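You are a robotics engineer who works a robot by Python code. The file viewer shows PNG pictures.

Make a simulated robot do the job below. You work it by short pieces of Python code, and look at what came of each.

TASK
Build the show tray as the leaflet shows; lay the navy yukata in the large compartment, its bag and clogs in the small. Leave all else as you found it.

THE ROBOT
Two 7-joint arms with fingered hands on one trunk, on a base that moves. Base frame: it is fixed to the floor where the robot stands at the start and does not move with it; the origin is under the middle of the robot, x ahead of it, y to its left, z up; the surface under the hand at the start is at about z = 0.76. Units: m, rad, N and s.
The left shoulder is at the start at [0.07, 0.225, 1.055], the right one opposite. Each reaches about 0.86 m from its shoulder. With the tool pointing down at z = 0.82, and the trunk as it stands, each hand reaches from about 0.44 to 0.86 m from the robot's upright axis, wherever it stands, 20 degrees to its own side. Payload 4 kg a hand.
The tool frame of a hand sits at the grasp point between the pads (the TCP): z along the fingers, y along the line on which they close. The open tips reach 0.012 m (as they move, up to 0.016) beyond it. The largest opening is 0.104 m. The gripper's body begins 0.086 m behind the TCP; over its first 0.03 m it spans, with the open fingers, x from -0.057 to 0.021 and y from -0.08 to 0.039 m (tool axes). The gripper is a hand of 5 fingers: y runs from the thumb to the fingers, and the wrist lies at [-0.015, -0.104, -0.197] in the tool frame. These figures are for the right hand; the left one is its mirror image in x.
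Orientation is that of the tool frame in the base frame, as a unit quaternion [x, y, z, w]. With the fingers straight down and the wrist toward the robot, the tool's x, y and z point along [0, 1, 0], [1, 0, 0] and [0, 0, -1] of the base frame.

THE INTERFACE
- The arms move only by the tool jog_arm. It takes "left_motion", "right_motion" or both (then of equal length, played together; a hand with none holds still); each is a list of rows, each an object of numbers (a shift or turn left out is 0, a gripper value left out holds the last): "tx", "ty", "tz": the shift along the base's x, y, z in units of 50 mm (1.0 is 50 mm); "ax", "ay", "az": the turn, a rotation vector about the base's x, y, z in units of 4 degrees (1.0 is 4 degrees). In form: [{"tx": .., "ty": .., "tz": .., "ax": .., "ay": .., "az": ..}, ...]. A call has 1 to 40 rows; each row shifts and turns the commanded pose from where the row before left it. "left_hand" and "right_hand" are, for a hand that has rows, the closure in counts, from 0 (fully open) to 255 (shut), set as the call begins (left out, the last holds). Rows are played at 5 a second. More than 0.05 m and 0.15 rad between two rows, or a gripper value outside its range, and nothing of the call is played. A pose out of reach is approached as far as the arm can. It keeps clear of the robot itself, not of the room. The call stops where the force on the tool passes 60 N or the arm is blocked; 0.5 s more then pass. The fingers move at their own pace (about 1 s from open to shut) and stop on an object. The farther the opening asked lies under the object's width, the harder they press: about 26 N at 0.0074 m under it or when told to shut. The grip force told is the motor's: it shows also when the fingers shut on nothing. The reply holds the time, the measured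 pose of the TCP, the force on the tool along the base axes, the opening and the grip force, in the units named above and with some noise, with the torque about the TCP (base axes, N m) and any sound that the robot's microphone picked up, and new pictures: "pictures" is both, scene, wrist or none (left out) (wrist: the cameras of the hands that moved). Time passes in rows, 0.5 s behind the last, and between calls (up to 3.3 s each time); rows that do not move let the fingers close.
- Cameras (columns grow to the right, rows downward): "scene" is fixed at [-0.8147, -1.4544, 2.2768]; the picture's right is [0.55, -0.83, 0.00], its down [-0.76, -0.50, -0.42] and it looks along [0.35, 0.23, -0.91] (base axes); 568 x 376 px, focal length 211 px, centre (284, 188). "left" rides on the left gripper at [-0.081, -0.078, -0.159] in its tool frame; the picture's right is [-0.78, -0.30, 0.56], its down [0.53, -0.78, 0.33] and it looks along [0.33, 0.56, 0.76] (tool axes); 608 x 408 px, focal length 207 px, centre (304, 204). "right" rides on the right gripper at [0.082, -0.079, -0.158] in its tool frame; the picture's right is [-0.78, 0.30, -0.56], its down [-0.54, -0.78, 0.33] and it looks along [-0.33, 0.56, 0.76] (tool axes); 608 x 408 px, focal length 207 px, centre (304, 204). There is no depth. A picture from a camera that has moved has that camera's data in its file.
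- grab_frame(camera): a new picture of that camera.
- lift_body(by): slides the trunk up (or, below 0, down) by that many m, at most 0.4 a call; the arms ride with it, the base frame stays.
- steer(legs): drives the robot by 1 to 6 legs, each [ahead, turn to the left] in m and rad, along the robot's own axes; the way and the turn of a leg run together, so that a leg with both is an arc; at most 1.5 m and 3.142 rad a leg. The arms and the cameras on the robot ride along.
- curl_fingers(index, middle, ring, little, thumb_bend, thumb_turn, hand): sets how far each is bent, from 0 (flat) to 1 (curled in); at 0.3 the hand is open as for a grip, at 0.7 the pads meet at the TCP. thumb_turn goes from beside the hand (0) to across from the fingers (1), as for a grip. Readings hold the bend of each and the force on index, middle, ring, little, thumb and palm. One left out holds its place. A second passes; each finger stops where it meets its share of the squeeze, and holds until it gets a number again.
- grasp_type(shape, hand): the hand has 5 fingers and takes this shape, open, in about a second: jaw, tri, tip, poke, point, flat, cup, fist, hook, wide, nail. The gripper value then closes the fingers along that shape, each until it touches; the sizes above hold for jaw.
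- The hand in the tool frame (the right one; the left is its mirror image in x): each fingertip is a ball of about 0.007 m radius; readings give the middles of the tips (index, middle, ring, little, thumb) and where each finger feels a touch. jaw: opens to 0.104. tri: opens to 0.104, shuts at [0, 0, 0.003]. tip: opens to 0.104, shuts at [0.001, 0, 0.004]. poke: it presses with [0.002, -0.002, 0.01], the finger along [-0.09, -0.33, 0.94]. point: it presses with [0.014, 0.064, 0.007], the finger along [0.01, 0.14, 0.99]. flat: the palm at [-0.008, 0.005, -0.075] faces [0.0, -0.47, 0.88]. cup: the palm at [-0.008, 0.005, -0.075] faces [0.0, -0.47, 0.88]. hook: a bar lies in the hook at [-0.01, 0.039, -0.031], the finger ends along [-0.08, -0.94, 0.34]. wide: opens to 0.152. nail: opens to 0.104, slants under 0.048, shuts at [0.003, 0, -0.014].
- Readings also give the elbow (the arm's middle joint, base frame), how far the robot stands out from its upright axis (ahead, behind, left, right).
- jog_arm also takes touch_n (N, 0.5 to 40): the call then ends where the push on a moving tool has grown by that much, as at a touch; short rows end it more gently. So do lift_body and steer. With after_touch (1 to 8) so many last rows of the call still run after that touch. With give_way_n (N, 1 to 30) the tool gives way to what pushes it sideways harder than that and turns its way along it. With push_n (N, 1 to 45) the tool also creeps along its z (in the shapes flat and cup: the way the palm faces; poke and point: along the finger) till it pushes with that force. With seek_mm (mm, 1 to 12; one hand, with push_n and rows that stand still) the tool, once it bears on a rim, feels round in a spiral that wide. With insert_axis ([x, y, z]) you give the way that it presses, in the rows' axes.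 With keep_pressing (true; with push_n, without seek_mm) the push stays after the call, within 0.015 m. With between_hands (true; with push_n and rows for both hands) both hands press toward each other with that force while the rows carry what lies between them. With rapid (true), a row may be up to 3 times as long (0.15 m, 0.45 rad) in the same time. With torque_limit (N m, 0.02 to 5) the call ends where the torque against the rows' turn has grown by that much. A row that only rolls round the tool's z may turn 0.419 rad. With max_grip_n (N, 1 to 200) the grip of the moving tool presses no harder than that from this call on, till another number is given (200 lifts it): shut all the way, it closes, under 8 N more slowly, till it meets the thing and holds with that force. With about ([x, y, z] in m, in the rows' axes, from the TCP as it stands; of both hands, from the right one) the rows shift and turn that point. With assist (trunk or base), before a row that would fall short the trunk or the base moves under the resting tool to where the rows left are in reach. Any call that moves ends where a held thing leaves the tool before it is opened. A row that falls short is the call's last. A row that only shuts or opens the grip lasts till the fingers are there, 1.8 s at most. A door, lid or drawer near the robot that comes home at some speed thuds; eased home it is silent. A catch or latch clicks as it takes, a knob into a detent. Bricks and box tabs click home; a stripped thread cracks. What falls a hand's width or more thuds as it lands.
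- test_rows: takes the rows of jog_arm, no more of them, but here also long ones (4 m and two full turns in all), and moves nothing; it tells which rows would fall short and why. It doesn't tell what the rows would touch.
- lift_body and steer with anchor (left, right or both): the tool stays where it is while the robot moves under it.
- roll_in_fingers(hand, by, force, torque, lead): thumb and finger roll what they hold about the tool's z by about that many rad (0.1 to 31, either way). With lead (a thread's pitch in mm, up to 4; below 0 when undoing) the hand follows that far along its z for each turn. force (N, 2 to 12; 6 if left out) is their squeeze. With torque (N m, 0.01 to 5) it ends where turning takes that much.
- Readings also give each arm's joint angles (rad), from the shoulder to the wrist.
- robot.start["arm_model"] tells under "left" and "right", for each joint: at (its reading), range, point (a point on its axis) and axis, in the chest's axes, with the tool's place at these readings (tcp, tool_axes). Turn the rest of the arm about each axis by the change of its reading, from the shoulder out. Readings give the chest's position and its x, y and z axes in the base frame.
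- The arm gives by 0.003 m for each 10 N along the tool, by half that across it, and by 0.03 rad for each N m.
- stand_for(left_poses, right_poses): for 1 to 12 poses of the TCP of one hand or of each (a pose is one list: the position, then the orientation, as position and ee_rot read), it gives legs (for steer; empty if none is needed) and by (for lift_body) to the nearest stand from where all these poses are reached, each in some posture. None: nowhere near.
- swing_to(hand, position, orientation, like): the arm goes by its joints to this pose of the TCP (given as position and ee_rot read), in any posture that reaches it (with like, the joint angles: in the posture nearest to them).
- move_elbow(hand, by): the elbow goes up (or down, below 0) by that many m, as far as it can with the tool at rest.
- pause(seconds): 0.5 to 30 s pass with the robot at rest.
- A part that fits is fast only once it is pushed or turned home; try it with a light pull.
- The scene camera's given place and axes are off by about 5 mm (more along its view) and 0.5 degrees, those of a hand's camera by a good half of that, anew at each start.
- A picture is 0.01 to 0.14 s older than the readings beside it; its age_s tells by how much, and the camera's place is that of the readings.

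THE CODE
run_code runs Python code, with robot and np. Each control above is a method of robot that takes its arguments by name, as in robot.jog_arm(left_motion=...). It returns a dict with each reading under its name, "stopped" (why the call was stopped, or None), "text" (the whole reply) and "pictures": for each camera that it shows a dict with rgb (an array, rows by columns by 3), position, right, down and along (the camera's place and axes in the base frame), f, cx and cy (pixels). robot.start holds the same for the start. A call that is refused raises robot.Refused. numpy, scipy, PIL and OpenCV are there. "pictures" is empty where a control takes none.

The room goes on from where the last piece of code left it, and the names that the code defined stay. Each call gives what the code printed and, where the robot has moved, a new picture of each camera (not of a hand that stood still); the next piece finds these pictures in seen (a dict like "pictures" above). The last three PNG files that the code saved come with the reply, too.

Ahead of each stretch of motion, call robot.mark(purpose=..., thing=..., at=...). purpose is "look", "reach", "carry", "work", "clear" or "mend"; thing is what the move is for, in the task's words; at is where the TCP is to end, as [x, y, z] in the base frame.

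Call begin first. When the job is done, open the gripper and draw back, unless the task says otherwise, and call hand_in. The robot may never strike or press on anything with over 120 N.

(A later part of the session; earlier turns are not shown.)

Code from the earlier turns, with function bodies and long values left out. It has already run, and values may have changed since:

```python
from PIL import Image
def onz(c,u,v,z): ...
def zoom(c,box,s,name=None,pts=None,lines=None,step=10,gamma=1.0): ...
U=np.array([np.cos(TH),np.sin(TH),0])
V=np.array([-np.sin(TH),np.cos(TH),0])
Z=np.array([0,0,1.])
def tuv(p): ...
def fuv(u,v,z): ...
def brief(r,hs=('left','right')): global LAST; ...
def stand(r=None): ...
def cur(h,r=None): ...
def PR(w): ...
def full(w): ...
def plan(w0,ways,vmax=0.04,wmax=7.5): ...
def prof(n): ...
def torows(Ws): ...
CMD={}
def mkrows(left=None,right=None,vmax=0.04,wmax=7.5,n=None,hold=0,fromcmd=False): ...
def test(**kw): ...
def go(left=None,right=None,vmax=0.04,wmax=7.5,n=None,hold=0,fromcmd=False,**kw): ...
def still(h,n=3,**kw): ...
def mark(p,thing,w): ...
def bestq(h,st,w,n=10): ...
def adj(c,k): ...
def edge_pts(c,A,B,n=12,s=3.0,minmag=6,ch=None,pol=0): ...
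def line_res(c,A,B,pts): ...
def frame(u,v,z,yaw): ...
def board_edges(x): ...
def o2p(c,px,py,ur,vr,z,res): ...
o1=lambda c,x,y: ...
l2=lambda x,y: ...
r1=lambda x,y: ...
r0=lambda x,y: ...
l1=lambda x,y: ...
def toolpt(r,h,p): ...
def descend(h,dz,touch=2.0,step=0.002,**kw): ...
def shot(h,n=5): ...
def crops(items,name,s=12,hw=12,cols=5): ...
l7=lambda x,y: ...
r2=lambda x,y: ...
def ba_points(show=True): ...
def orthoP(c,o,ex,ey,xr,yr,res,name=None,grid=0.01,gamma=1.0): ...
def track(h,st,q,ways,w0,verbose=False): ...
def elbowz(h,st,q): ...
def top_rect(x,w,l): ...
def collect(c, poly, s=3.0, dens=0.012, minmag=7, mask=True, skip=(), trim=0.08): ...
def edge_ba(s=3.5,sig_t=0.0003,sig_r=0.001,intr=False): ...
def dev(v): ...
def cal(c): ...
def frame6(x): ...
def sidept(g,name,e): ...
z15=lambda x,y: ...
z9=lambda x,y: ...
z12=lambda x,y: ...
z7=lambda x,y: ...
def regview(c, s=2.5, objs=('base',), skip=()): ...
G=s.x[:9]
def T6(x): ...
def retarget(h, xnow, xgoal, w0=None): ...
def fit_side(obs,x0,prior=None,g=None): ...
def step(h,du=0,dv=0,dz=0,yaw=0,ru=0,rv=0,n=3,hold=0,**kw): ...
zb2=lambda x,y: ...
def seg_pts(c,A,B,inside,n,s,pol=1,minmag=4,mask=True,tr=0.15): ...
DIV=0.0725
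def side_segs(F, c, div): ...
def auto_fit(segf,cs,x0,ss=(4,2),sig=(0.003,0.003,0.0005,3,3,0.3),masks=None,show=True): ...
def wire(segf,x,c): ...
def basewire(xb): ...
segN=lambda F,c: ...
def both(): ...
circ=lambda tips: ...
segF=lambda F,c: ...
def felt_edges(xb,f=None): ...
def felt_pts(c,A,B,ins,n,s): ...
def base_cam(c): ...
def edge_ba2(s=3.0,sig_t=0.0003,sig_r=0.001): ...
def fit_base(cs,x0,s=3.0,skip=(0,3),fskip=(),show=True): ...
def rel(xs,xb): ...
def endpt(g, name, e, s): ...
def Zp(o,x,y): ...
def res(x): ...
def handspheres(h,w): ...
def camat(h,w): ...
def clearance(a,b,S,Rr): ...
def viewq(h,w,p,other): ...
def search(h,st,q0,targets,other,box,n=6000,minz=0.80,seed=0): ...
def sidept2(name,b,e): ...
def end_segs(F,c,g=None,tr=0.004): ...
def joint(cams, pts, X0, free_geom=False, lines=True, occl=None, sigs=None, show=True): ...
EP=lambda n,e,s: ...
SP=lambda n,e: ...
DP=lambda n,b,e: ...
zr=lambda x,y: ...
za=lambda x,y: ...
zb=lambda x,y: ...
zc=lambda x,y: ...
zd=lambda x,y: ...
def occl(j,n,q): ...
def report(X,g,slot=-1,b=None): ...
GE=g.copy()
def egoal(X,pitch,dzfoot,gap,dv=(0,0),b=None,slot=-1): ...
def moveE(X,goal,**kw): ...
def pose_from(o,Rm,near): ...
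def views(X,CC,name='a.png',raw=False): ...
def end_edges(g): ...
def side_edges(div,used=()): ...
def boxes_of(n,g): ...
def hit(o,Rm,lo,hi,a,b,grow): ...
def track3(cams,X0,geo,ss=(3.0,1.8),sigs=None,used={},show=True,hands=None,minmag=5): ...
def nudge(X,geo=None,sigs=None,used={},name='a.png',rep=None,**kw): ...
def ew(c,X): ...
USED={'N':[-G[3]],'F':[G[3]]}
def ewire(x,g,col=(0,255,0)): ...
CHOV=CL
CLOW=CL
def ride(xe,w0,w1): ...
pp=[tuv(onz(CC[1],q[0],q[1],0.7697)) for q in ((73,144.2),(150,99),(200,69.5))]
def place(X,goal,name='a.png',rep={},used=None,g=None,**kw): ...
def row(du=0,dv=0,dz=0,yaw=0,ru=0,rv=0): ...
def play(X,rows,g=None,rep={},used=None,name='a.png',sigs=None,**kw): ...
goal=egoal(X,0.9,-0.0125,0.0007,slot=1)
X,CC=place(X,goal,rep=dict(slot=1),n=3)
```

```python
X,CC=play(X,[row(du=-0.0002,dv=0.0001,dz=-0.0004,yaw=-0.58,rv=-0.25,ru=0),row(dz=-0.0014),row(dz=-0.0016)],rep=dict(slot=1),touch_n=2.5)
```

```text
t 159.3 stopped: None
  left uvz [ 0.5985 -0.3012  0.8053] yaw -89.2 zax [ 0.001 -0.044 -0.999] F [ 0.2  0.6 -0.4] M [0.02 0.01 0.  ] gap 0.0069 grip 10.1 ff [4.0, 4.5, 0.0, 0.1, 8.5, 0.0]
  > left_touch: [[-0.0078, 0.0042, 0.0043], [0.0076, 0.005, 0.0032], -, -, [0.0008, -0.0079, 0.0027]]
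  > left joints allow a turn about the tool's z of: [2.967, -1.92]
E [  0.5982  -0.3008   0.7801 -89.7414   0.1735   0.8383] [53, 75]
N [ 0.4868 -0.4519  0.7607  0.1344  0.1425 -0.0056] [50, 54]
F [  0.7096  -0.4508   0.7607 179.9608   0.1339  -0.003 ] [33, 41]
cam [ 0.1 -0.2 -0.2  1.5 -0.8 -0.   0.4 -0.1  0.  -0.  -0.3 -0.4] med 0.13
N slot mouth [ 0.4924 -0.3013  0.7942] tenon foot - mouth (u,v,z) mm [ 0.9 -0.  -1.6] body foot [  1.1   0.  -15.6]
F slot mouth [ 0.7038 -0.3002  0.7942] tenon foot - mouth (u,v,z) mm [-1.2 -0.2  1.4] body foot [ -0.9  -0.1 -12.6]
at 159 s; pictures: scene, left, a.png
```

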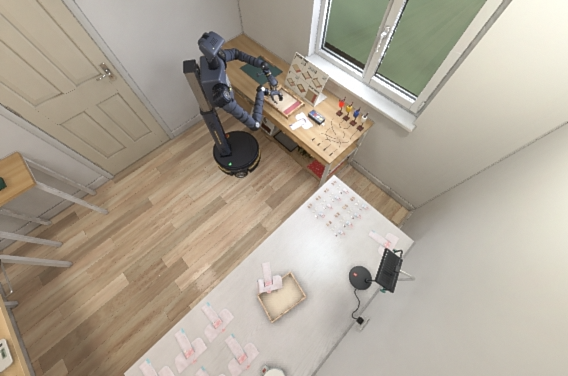

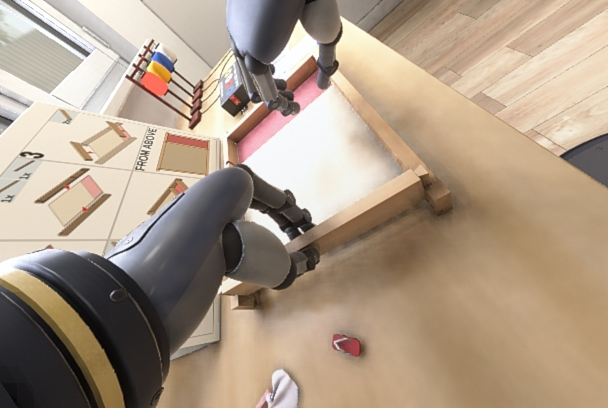

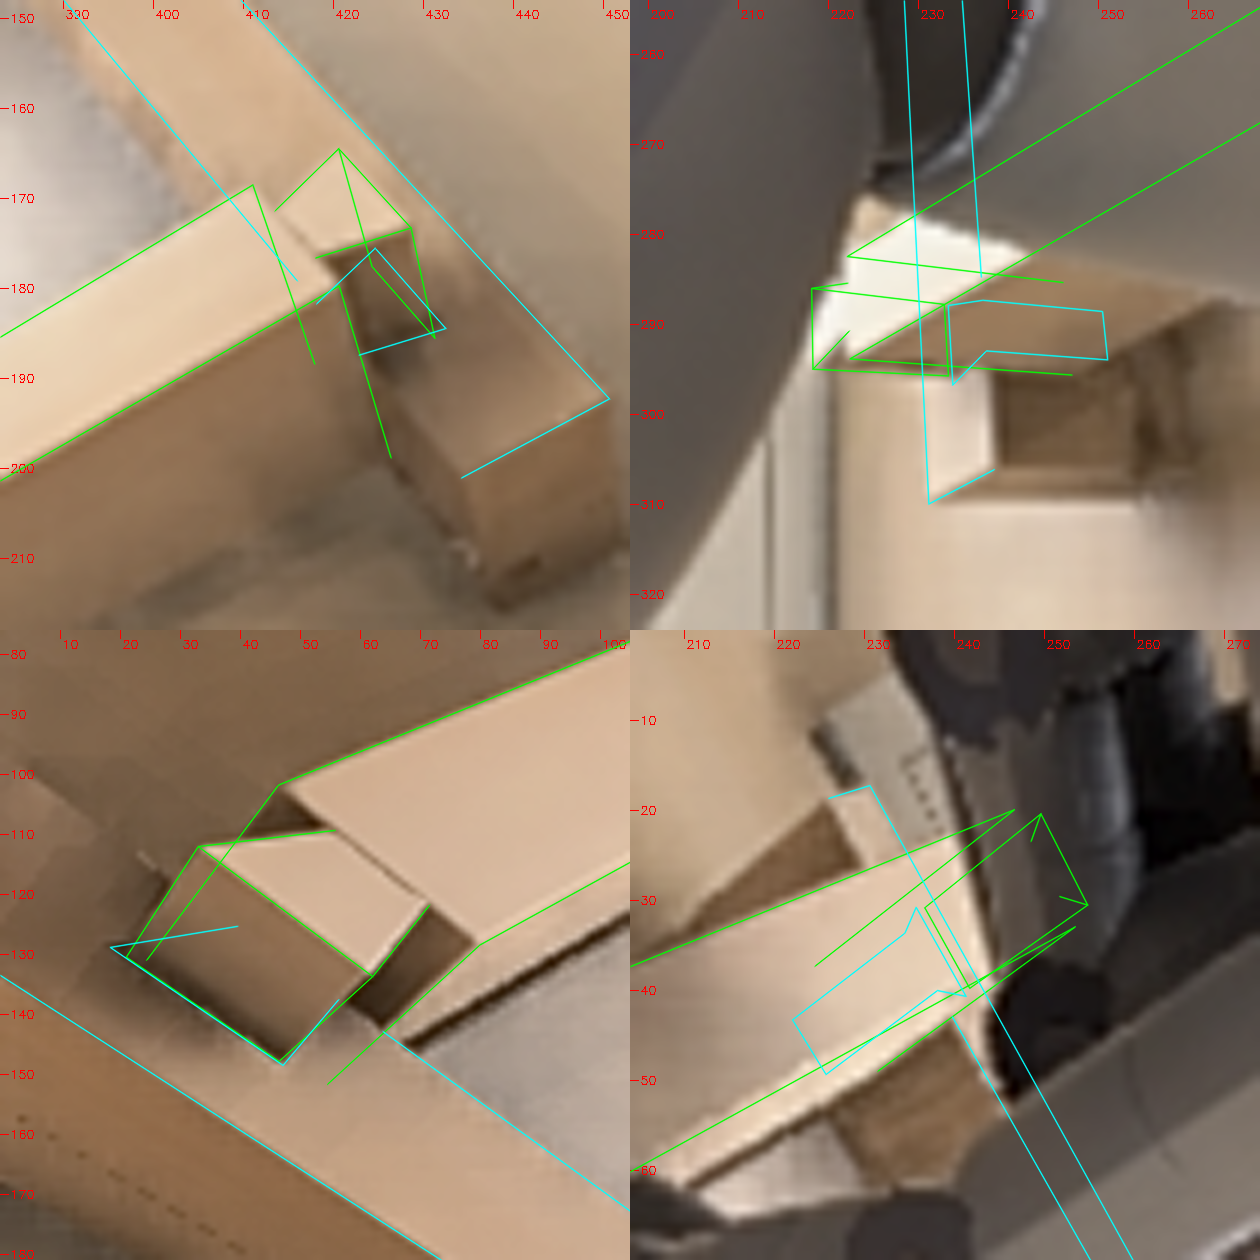

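```python
X,CC=play(X,[row(du=0.0008,dv=0.0001,dz=-0.0003,yaw=0.05),row(du=0.0001,dz=-0.0012,rv=0.25),row(dz=-0.0017,rv=0.25),row(dz=-0.002,rv=0.2)],rep=dict(slot=1),touch_n=3)
```

```text
t 160.6 stopped: None
  left uvz [ 0.5985 -0.3019  0.7994] yaw -89.2 zax [-0.011 -0.047 -0.999] F [ 0.3  0.2 -0.2] M [-0.    0.02  0.02] gap 0.0069 grip 9.9 ff [4.0, 4.4, 0.0, 0.0, 8.5, 0.1]
  > left_touch: [[-0.0074, 0.0054, 0.0042], [0.0077, 0.0046, 0.0043], -, -, [0.0, -0.0073, 0.0027]]
  > left joints allow a turn about the tool's z of: [2.967, -1.92]
E [  0.5981  -0.3008   0.7744 -89.7448   0.222    0.2388] [53, 72]
N [ 0.4868 -0.452   0.7606  0.1029  0.1502 -0.0034] [52, 55]
F [  0.7097  -0.4507   0.7607 179.9861   0.1486  -0.0042] [35, 40]
cam [ 0.  -0.  -0.1  1.2 -0.8 -0.   0.3 -0.  -0.1 -0.1 -0.2 -0.6] med 0.16
N slot mouth [ 0.4925 -0.3014  0.7941] tenon foot - mouth (u,v,z) mm [ 0.9  0.1 -6.1] body foot [  1.    0.2 -20.1]
F slot mouth [ 0.7038 -0.3002  0.7942] tenon foot - mouth (u,v,z) mm [-1.  -0.2 -5.3] body foot [ -0.9  -0.1 -19.3]
at 161 s; pictures: scene, left, a.png
```

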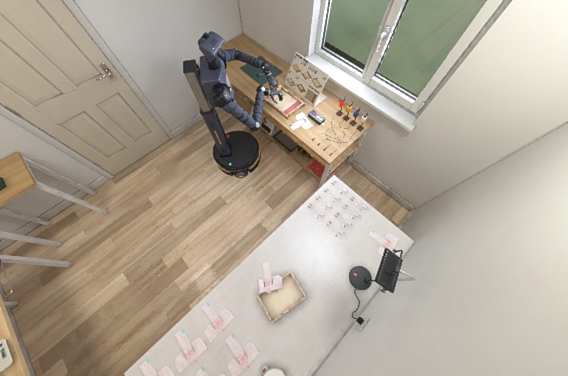

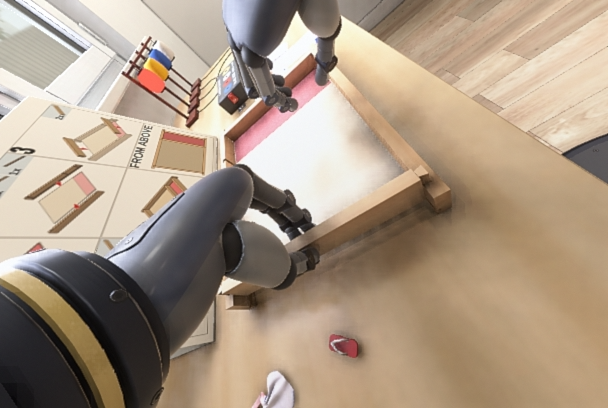

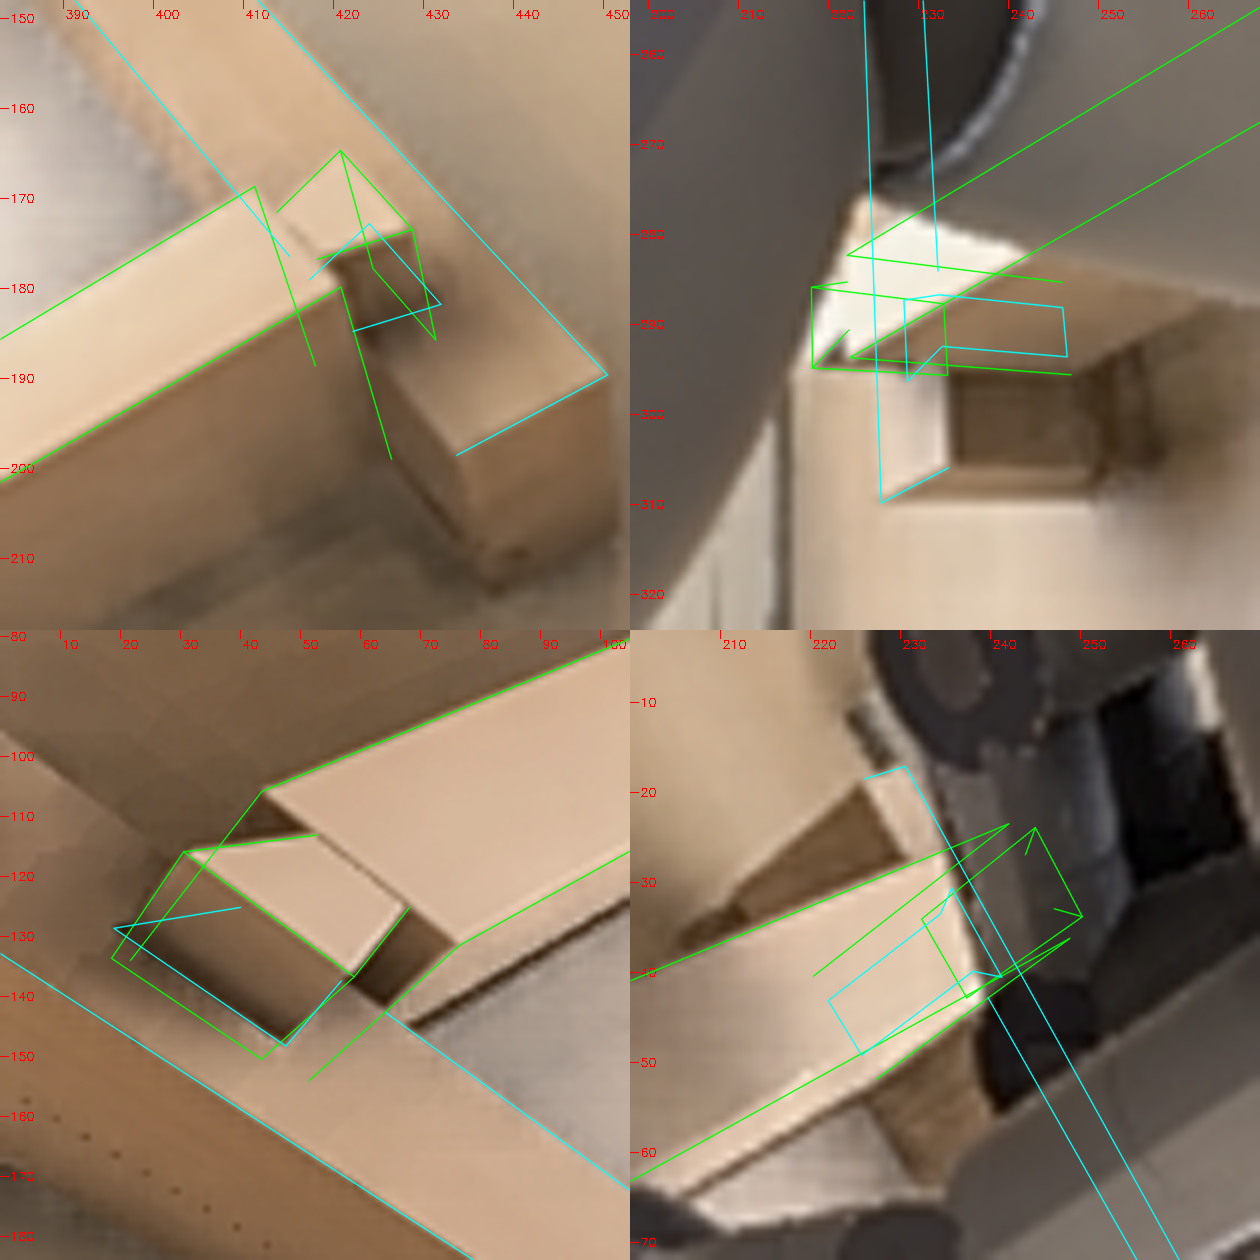

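```python
USED={'N':[-G[3],G[3]],'F':[G[3],-G[3]]}
X,CC=play(X,[row(dz=-0.0025,rv=0.05,dv=0.0001)]*3+[row(dz=-0.003)]*2+[row(dz=-0.0017)]*3+[row()]*2,rep=dict(slot=1),touch_n=10,sigs={'E':(.002,.002,.002,1,.4,1)})
views(X,CC,'b.png',raw=True)
```

```text
t 162.8 stopped: None
  left uvz [ 0.5997 -0.3022  0.7849] yaw -89.2 zax [-0.009 -0.047 -0.999] F [-0.   2.   4.9] M [0.01 0.   0.02] gap 0.0087 grip 10.0 ff [4.0, 4.9, 0.0, 0.0, 9.8, 0.0]
  > left_touch: [[-0.0082, 0.0049, 0.0026], [0.0078, 0.0052, 0.0032], -, -, [0.0, -0.0068, 0.0032]]
  > left joints allow a turn about the tool's z of: [2.967, -2.269]
  mean F [-0.44  0.95  5.03]
E [  0.5986  -0.3008   0.7602 -89.7393   0.6848   0.1036] [39, 48]
N [ 0.4872 -0.4517  0.7606  0.0107  0.1586 -0.0033] [62, 57]
F [  0.7102  -0.4509   0.7606 179.9815   0.1633  -0.0056] [42, 38]
cam [ 0.2 -0.2 -0.2  1.  -0.3 -0.   0.3 -0.2  0.  -0.2  0.2 -0.5] med 0.17
N slot mouth [ 0.4931 -0.3012  0.7941] tenon foot - mouth (u,v,z) mm [  0.8  -0.2 -20.1] body foot [  0.8  -0.1 -34.1]
F slot mouth [ 0.7043 -0.3004  0.7941] tenon foot - mouth (u,v,z) mm [ -1.1  -0.1 -19.7] body foot [ -1.    0.  -33.7]
at 163 s; pictures: scene, left, a.png, b.png
```

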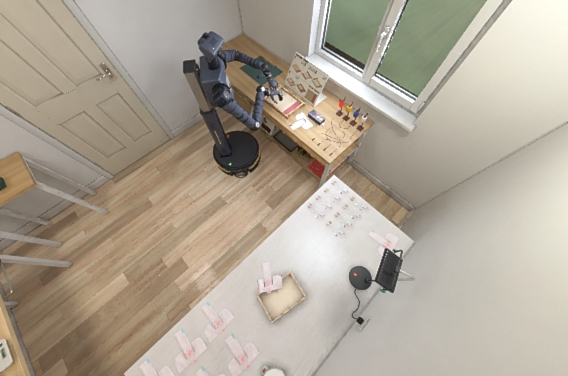

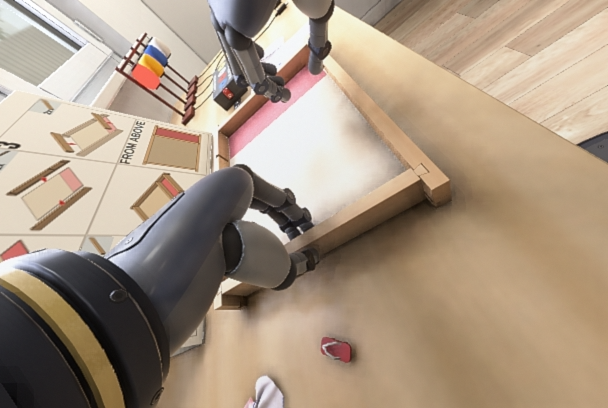

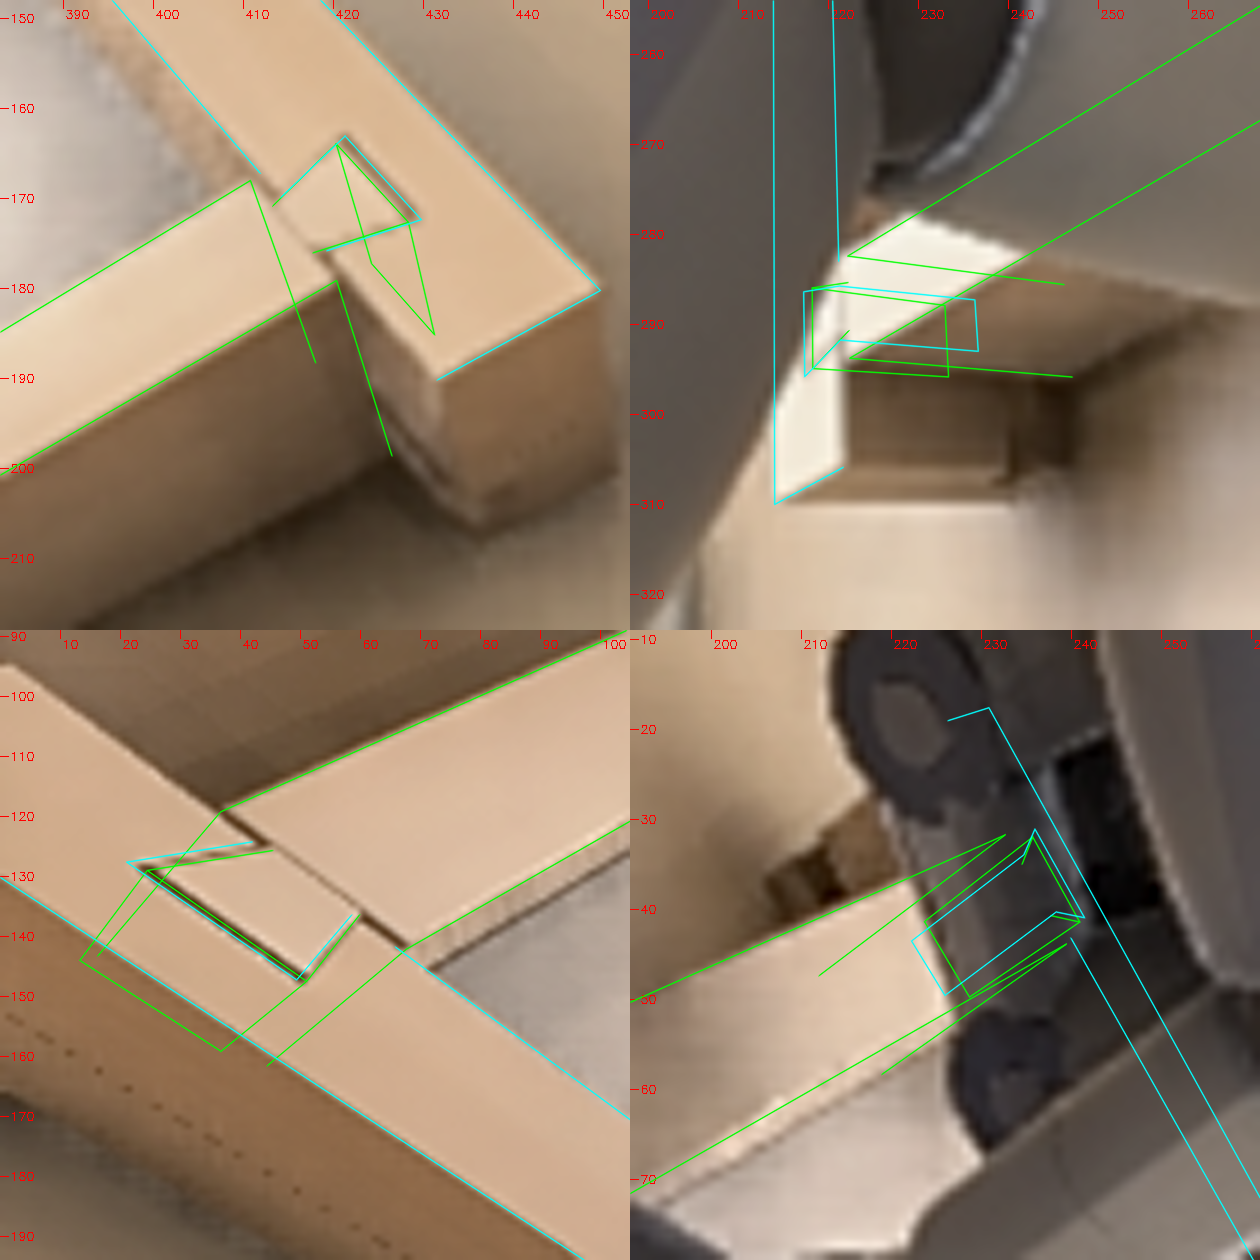

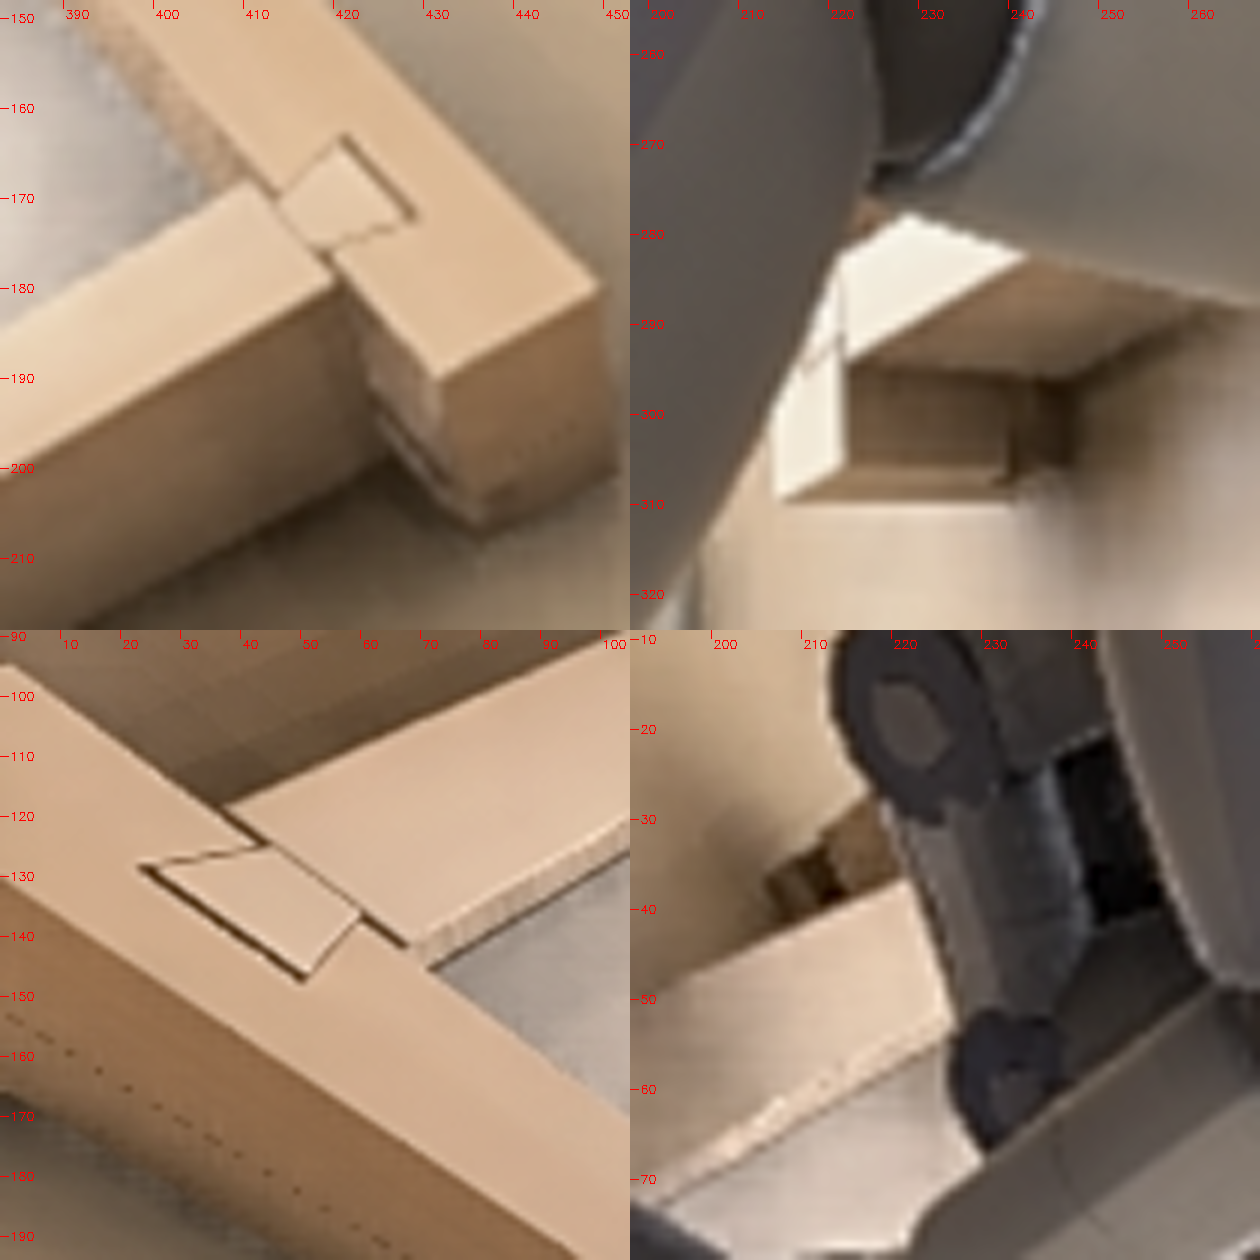

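```python
X2=dict(X)
mark('clear','second end piece',(0.5995,-0.302,0.84))
r=step('left',dz=0.002,n=2,left_hand=180)
w=cur('left')
ways=[(w[0],w[1],0.835,w[3],w[4]*0.7,w[5]*0.7),(0.70,-0.15,0.885,-50,0,0),(0.855,0.06,0.865,-8,0,0),(0.88,0.095,0.822,-1.5,0,0)]
test(left=ways+[(0.88,0.095,0.783,-1.5,0,0)])
mark('reach','divider',ways[-1][:3])
r=go(left=ways,vmax=0.045)
CL,CR=both()
GD=np.array([0.2094,0.0242,0.0118,0.0064,0.0094,0.0055,0.0048,0.0088,0.0064])
xd=np.array([0.88,0.095,0.7667,-1.5,0,0])
zoom(CL,(210,150,450,320),5,'a.png',gamma=0.8,lines=ewire(xd,GD));zoom(CL,(385,155,445,215),16,'b.png',gamma=0.7);
```

```text
t 163.7 stopped: None
  left uvz [ 0.5993 -0.303   0.7842] yaw -89.2 zax [-0.013 -0.046 -0.999] F [0.7 0.2 1.6] M [0.   0.   0.01] gap 0.0215 grip 0.2 ff [0.0, 0.1, 0.0, 0.0, 0.0, 0.0]
  > left joints allow a turn about the tool's z of: [2.967, -1.92]
19 rows: every row is in reach
left fingertips at the last pose, as now bent (base frame): [[0.897, -0.099, 0.779], [0.901, -0.082, 0.779], [0.881, -0.06, 0.847], [0.882, -0.048, 0.851], [0.86, -0.08, 0.781]]
t 168.1 stopped: None
  left uvz [0.8784 0.0973 0.8222] yaw -1.8 zax [ 0.003 -0.003 -1.   ] F [-0.4 -0.3 -0.1] M [ 0.02  0.   -0.02] gap 0.0313 grip 0.0 ff [0.0, 0.0, 0.0, 0.0, 0.0, 0.0]
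  > left joints allow a turn about the tool's z of: [0.873, -1.745]
at 168 s; pictures: scene, left, a.png, b.png
```

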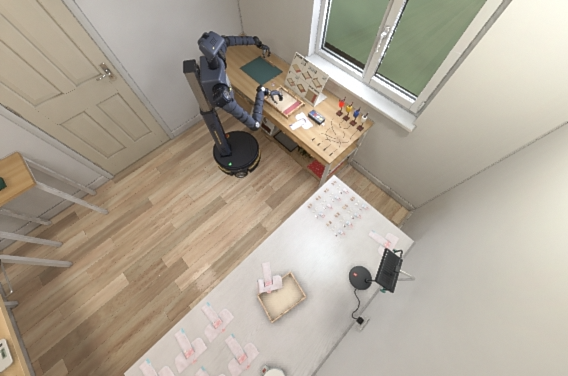

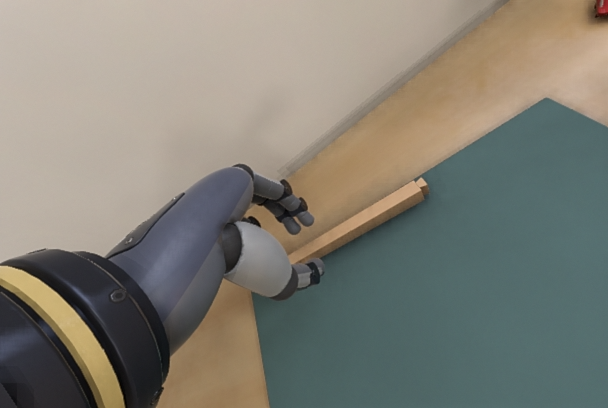

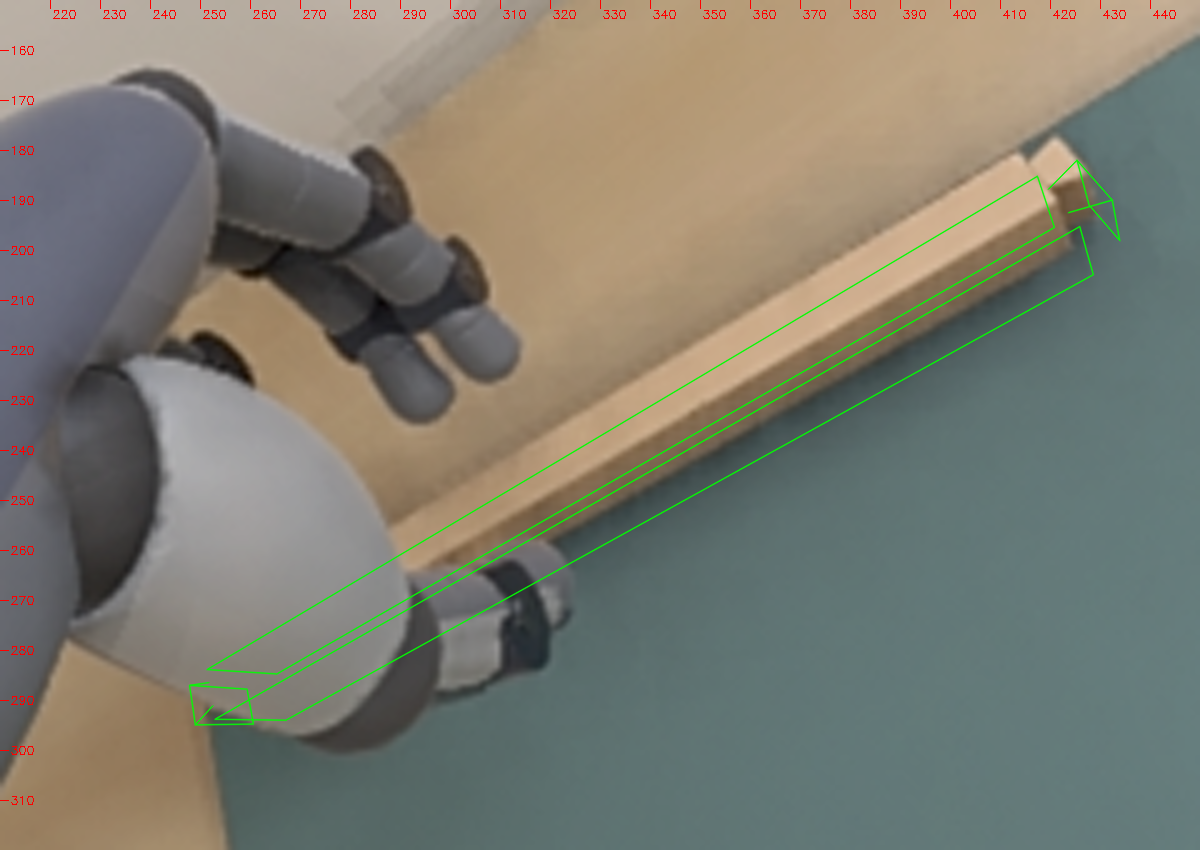

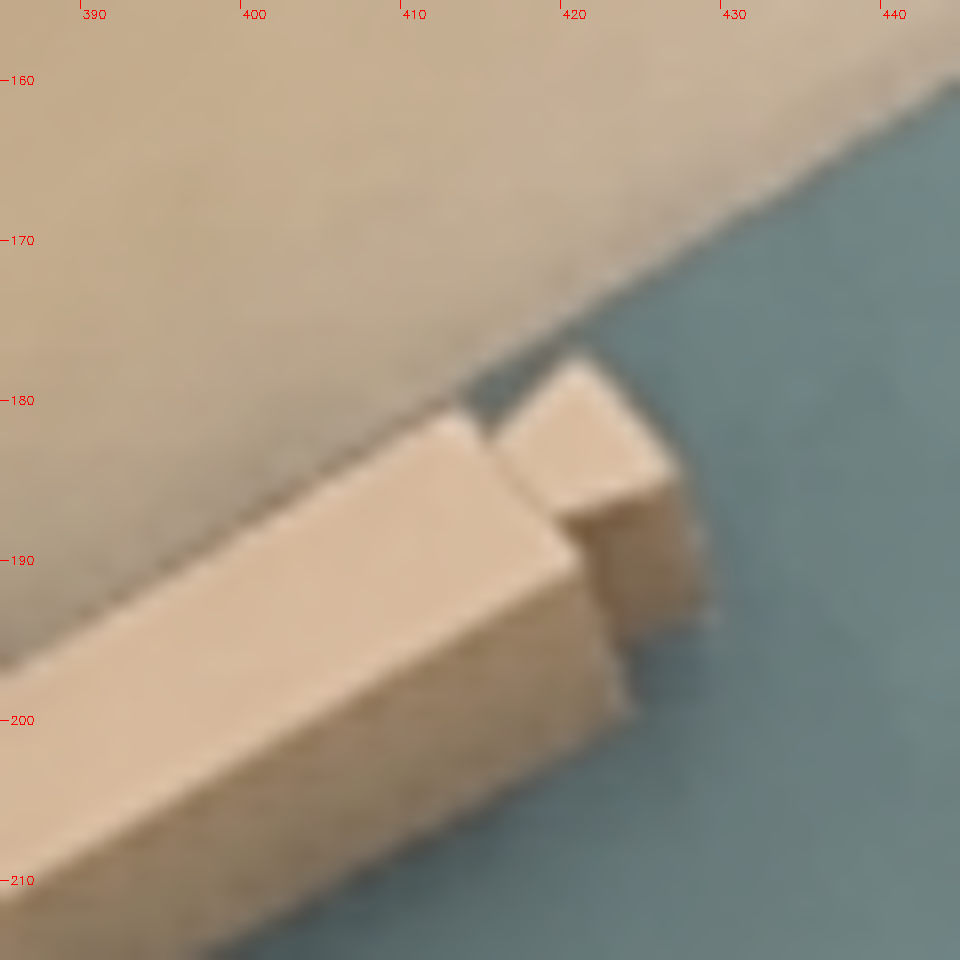

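```python
CDH=CL
xd=np.array([0.8868,0.095,0.7667,-1.5,0,0])
for H_ in (0.022,0.0242,0.026):
    g=GD.copy();g[1]=H_;g[6]=H_-0.0194
    Xd,Cd=track3([CDH,CHOV,CLOW],{'E':xd},{'E':g},ss=(4,2.5,1.6),sigs={'E':(.004,.004,.002,2,.2,.05)})
Xd,Cd=track3([CDH,CHOV,CLOW],{'E':xd},{'E':GD},ss=(4,2.5,1.6),sigs={'E':(.004,.004,.002,2,.2,.05)});xd=Xd['E']
Image.fromarray(np.hstack([zoom(Cd[0],(385,160,440,215),11,gamma=0.7,lines=ewire(xd,GD)),zoom(Cd[1],(305,175,345,215),15,gamma=0.7,lines=ewire(xd,GD))[:605,:600] if False else np.pad(zoom(Cd[1],(305,175,345,215),15,gamma=0.7,lines=ewire(xd,GD)),((0,5),(0,0),(0,0)))])).save('a.png')
zoom(Cd[0],(210,150,450,320),5,'b.png',gamma=0.8,lines=ewire(xd,GD));
```

```text
E [ 0.8864  0.0945  0.767  -1.7296  0.0704  0.0007] [53, 30, 26]
cam [ 0.3  0.4 -0.  -0.4  0.5  0.2 -0.4 -0.1  0.   0.3 -0.8 -0.   0.  -0.3 -0.   0.5  0.1  0. ] med 0.13
E [ 0.8869  0.0945  0.7645 -1.8225 -0.086   0.0021] [53, 30, 26]
cam [ 0.2  0.3 -0.1 -0.7  0.4  0.3 -0.3 -0.1 -0.   0.2 -0.7 -0.   0.1 -0.3 -0.1  0.5  0.2  0. ] med 0.15
E [ 0.8868  0.0945  0.763  -1.8635 -0.1159  0.0032] [53, 30, 25]
cam [ 0.2  0.3 -0.1 -0.7  0.6  0.4 -0.3 -0.1  0.   0.3 -0.7 -0.   0.  -0.3 -0.1  0.5  0.1 -0. ] med 0.15
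E [ 0.8869  0.0945  0.7645 -1.8225 -0.086   0.0021] [53, 30, 26]
cam [ 0.2  0.3 -0.1 -0.7  0.4  0.3 -0.3 -0.1 -0.   0.2 -0.7 -0.   0.1 -0.3 -0.1  0.5  0.2  0. ] med 0.15
at 168 s; pictures: a.png, b.png
```

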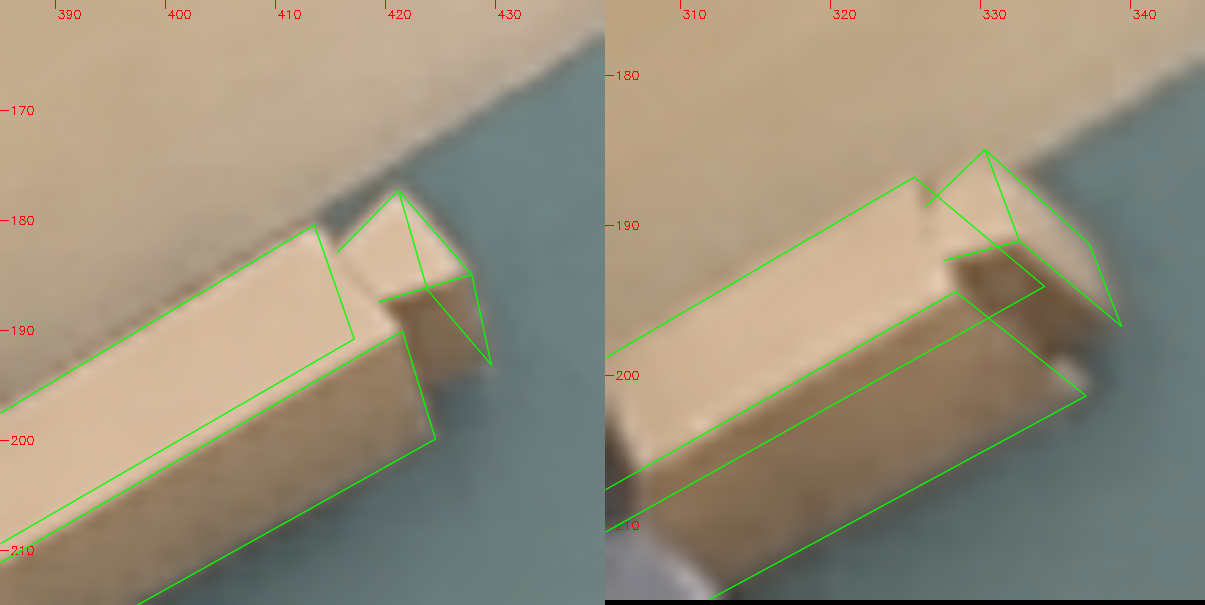

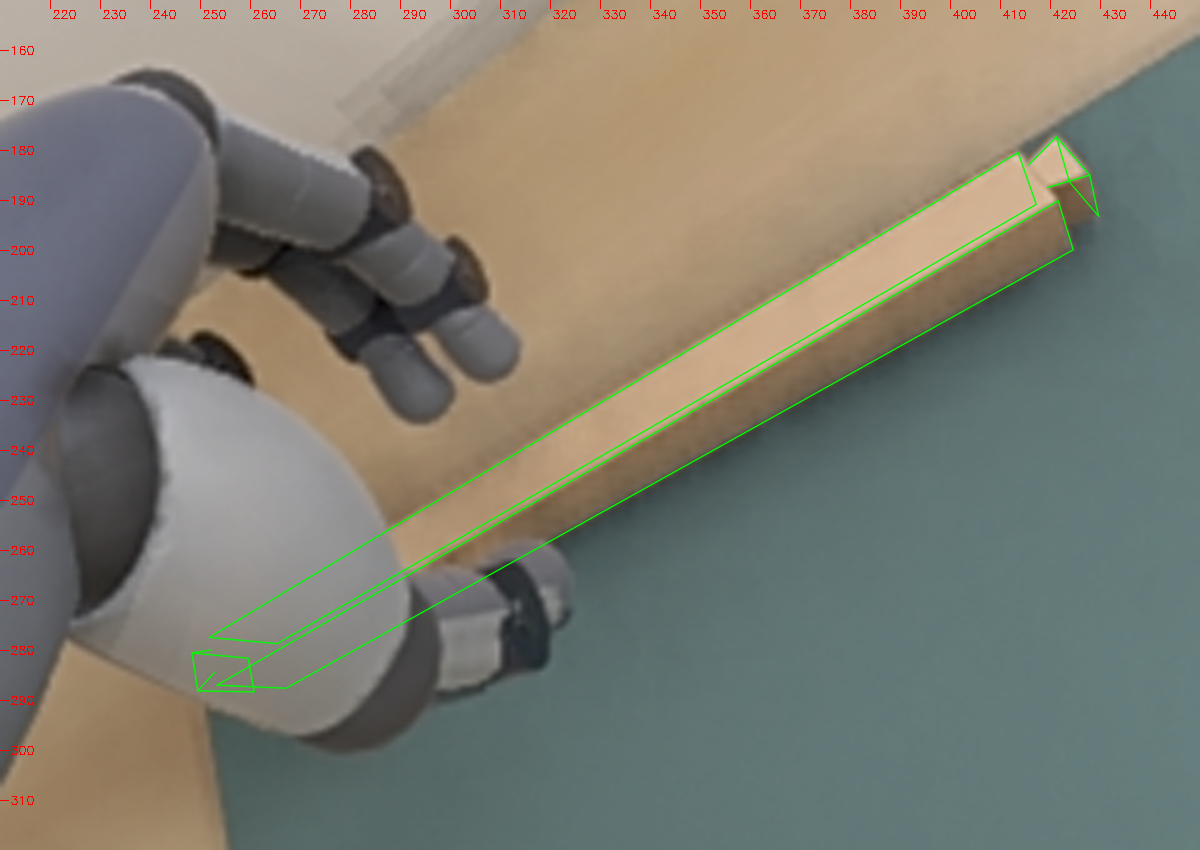

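```python
GD[1]=0.0235;GD[6]=0.0041;xd[2]=0.7655
mark('reach','divider',(0.8885,0.0945,0.7828))
r=go(left=[(0.887,0.0948,0.805,-1.8,0,0),(0.8885,0.0945,0.7828,-1.8,0,0)],vmax=0.018,left_hand=185)
CL=cal(shot('left',4));CDL=CL;Xd,Cd=track3([CDL,CDH,CHOV],{'E':xd},{'E':GD},ss=(4,2.5,1.6),sigs={'E':(.003,.003,.001,2,.2,.05)});xd=Xd['E'];print(cur('left'))
zoom(Cd[0],(200,140,460,330),5,'a.png',gamma=0.8,lines=ewire(xd,GD));
```

```text
t 169.4 stopped: None
  left uvz [0.8902 0.0953 0.7837] yaw -1.4 zax [-0.002  0.001 -1.   ] F [ 0.6 -0.7 -0.5] M [-0.    0.02  0.02] gap 0.0297 grip 0.1 ff [0.1, 0.0, 0.1, 0.0, 0.1, 0.1]
  > left joints allow a turn about the tool's z of: [0.698, -1.571]
E [ 0.8864  0.0943  0.7662 -1.7011 -0.1325  0.0087] [61, 53, 30]
cam [ 0.2  0.1  0.3  0.1  0.4  0.2  0.3  0.2 -0.1 -0.4  0.7 -0.2 -0.4 -0.3  0.   0.5 -0.9 -0.1] med 0.10
[ 0.8902  0.0953  0.7837 -1.4351  0.0898  0.0711]
at 169 s; pictures: scene, left, a.png
```

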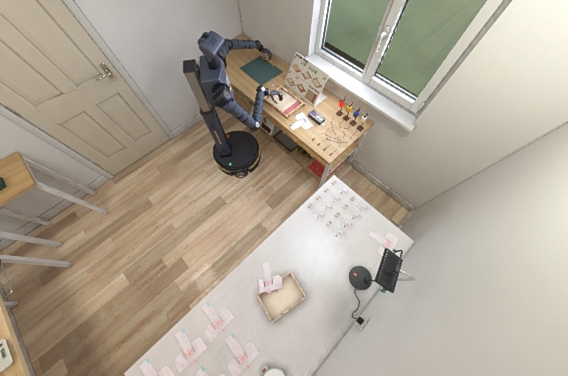

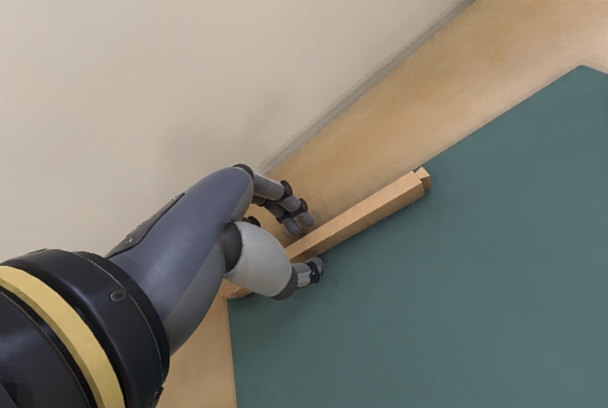

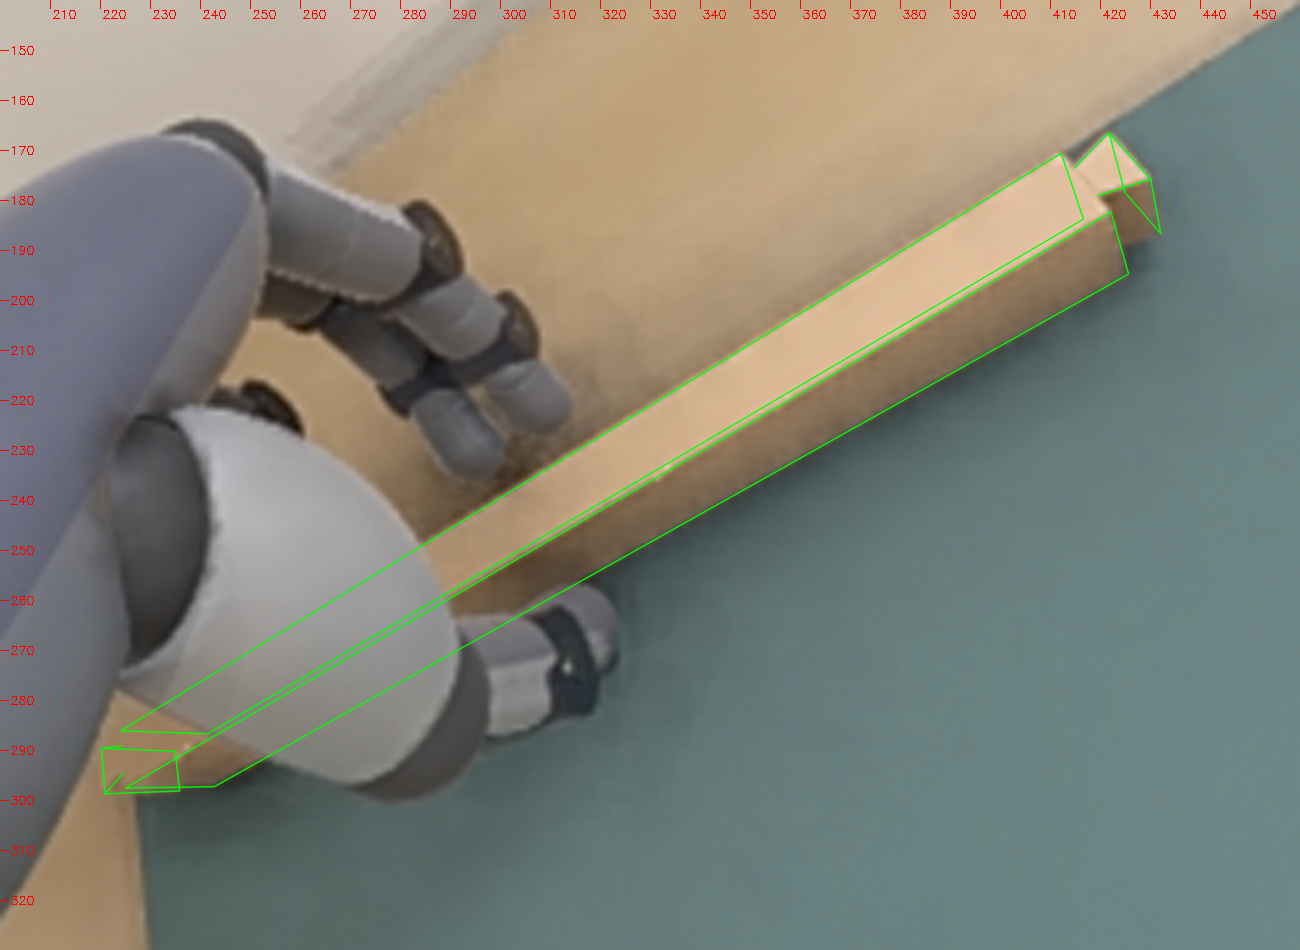

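```python
r=step('left',du=-0.0015,dv=-0.0007,dz=-0.001,n=1,hold=5,left_hand=255,max_grip_n=10)
CL=cal(shot('left',4));Xd,Cd=track3([CL],{'E':xd},{'E':GD},ss=(4,2.5,1.8),sigs={'E':(.003,.003,.0005,2,3,.3)});xd=Xd['E'];print(cur('left'))
zoom(CL,(200,140,460,330),5,'a.png',gamma=0.8,lines=ewire(xd,GD));
X=dict(X2);X['E']=xd
goal=egoal(X,0,0.010,None,slot=-1,b=DIV);print(goal)
wg=retarget('left',xd,goal);print(wg)
w=cur('left')
lw=[(w[0]-0.003,w[1],0.815,w[3],0,0),(0.80,-0.03,0.865,-25,0,0),(0.63,-0.33,0.87,-80,wg[4]*0.7,wg[5]*0.7),np.r_[wg[0],wg[1]+0.012,wg[2]+0.018,wg[3:]],wg]
wr=cur('right');rw=[(wr[0],-0.57,0.845,wr[3],wr[4],wr[5]),(wr[0],-0.675,0.8295,wr[3],wr[4],wr[5])]
test(left=lw,right=rw)
```

```text
t 171.1 stopped: None
  left uvz [0.8867 0.0933 0.7823] yaw -1.4 zax [-0.002  0.001 -1.   ] F [-0.3 -0.3 -0.2] M [ 0.01  0.03 -0.01] gap 0.0083 grip 10.1 ff [4.0, 4.8, 0.0, 0.0, 8.9, 0.0]
  > left_touch: [[-0.0092, 0.0044, 0.0041], [0.0079, 0.0036, 0.0044], -, -, [-0.0001, -0.0078, 0.0026]]
  > left joints allow a turn about the tool's z of: [0.698, -1.571]
  mean F [ 0.12  0.12 -0.13]
E [ 0.8848  0.094   0.7665 -0.1616  0.6106  0.1226] [60]
cam [ 0.2  0.1  0.3  0.   0.4 -0.1] med 0.06
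[ 0.8867  0.0933  0.7823 -1.4351  0.0898  0.0711]
[  0.5987  -0.5238   0.8041 -89.7739   0.       0.    ]
[  0.598   -0.5255   0.8199 -91.0466  -0.5233  -0.0379]
22 rows: every row is in reach
left fingertips at the last pose, as now bent (base frame): [[0.468, -0.644, 0.815], [0.485, -0.648, 0.815], [0.505, -0.636, 0.877], [0.516, -0.637, 0.883], [0.481, -0.624, 0.816]]
right fingertips at the last pose, as now bent (base frame): [[0.399, -0.768, 0.827], [0.396, -0.783, 0.835], [0.392, -0.796, 0.844], [0.39, -0.805, 0.862], [0.357, -0.767, 0.824]]
at 171 s; pictures: scene, left, a.png
```

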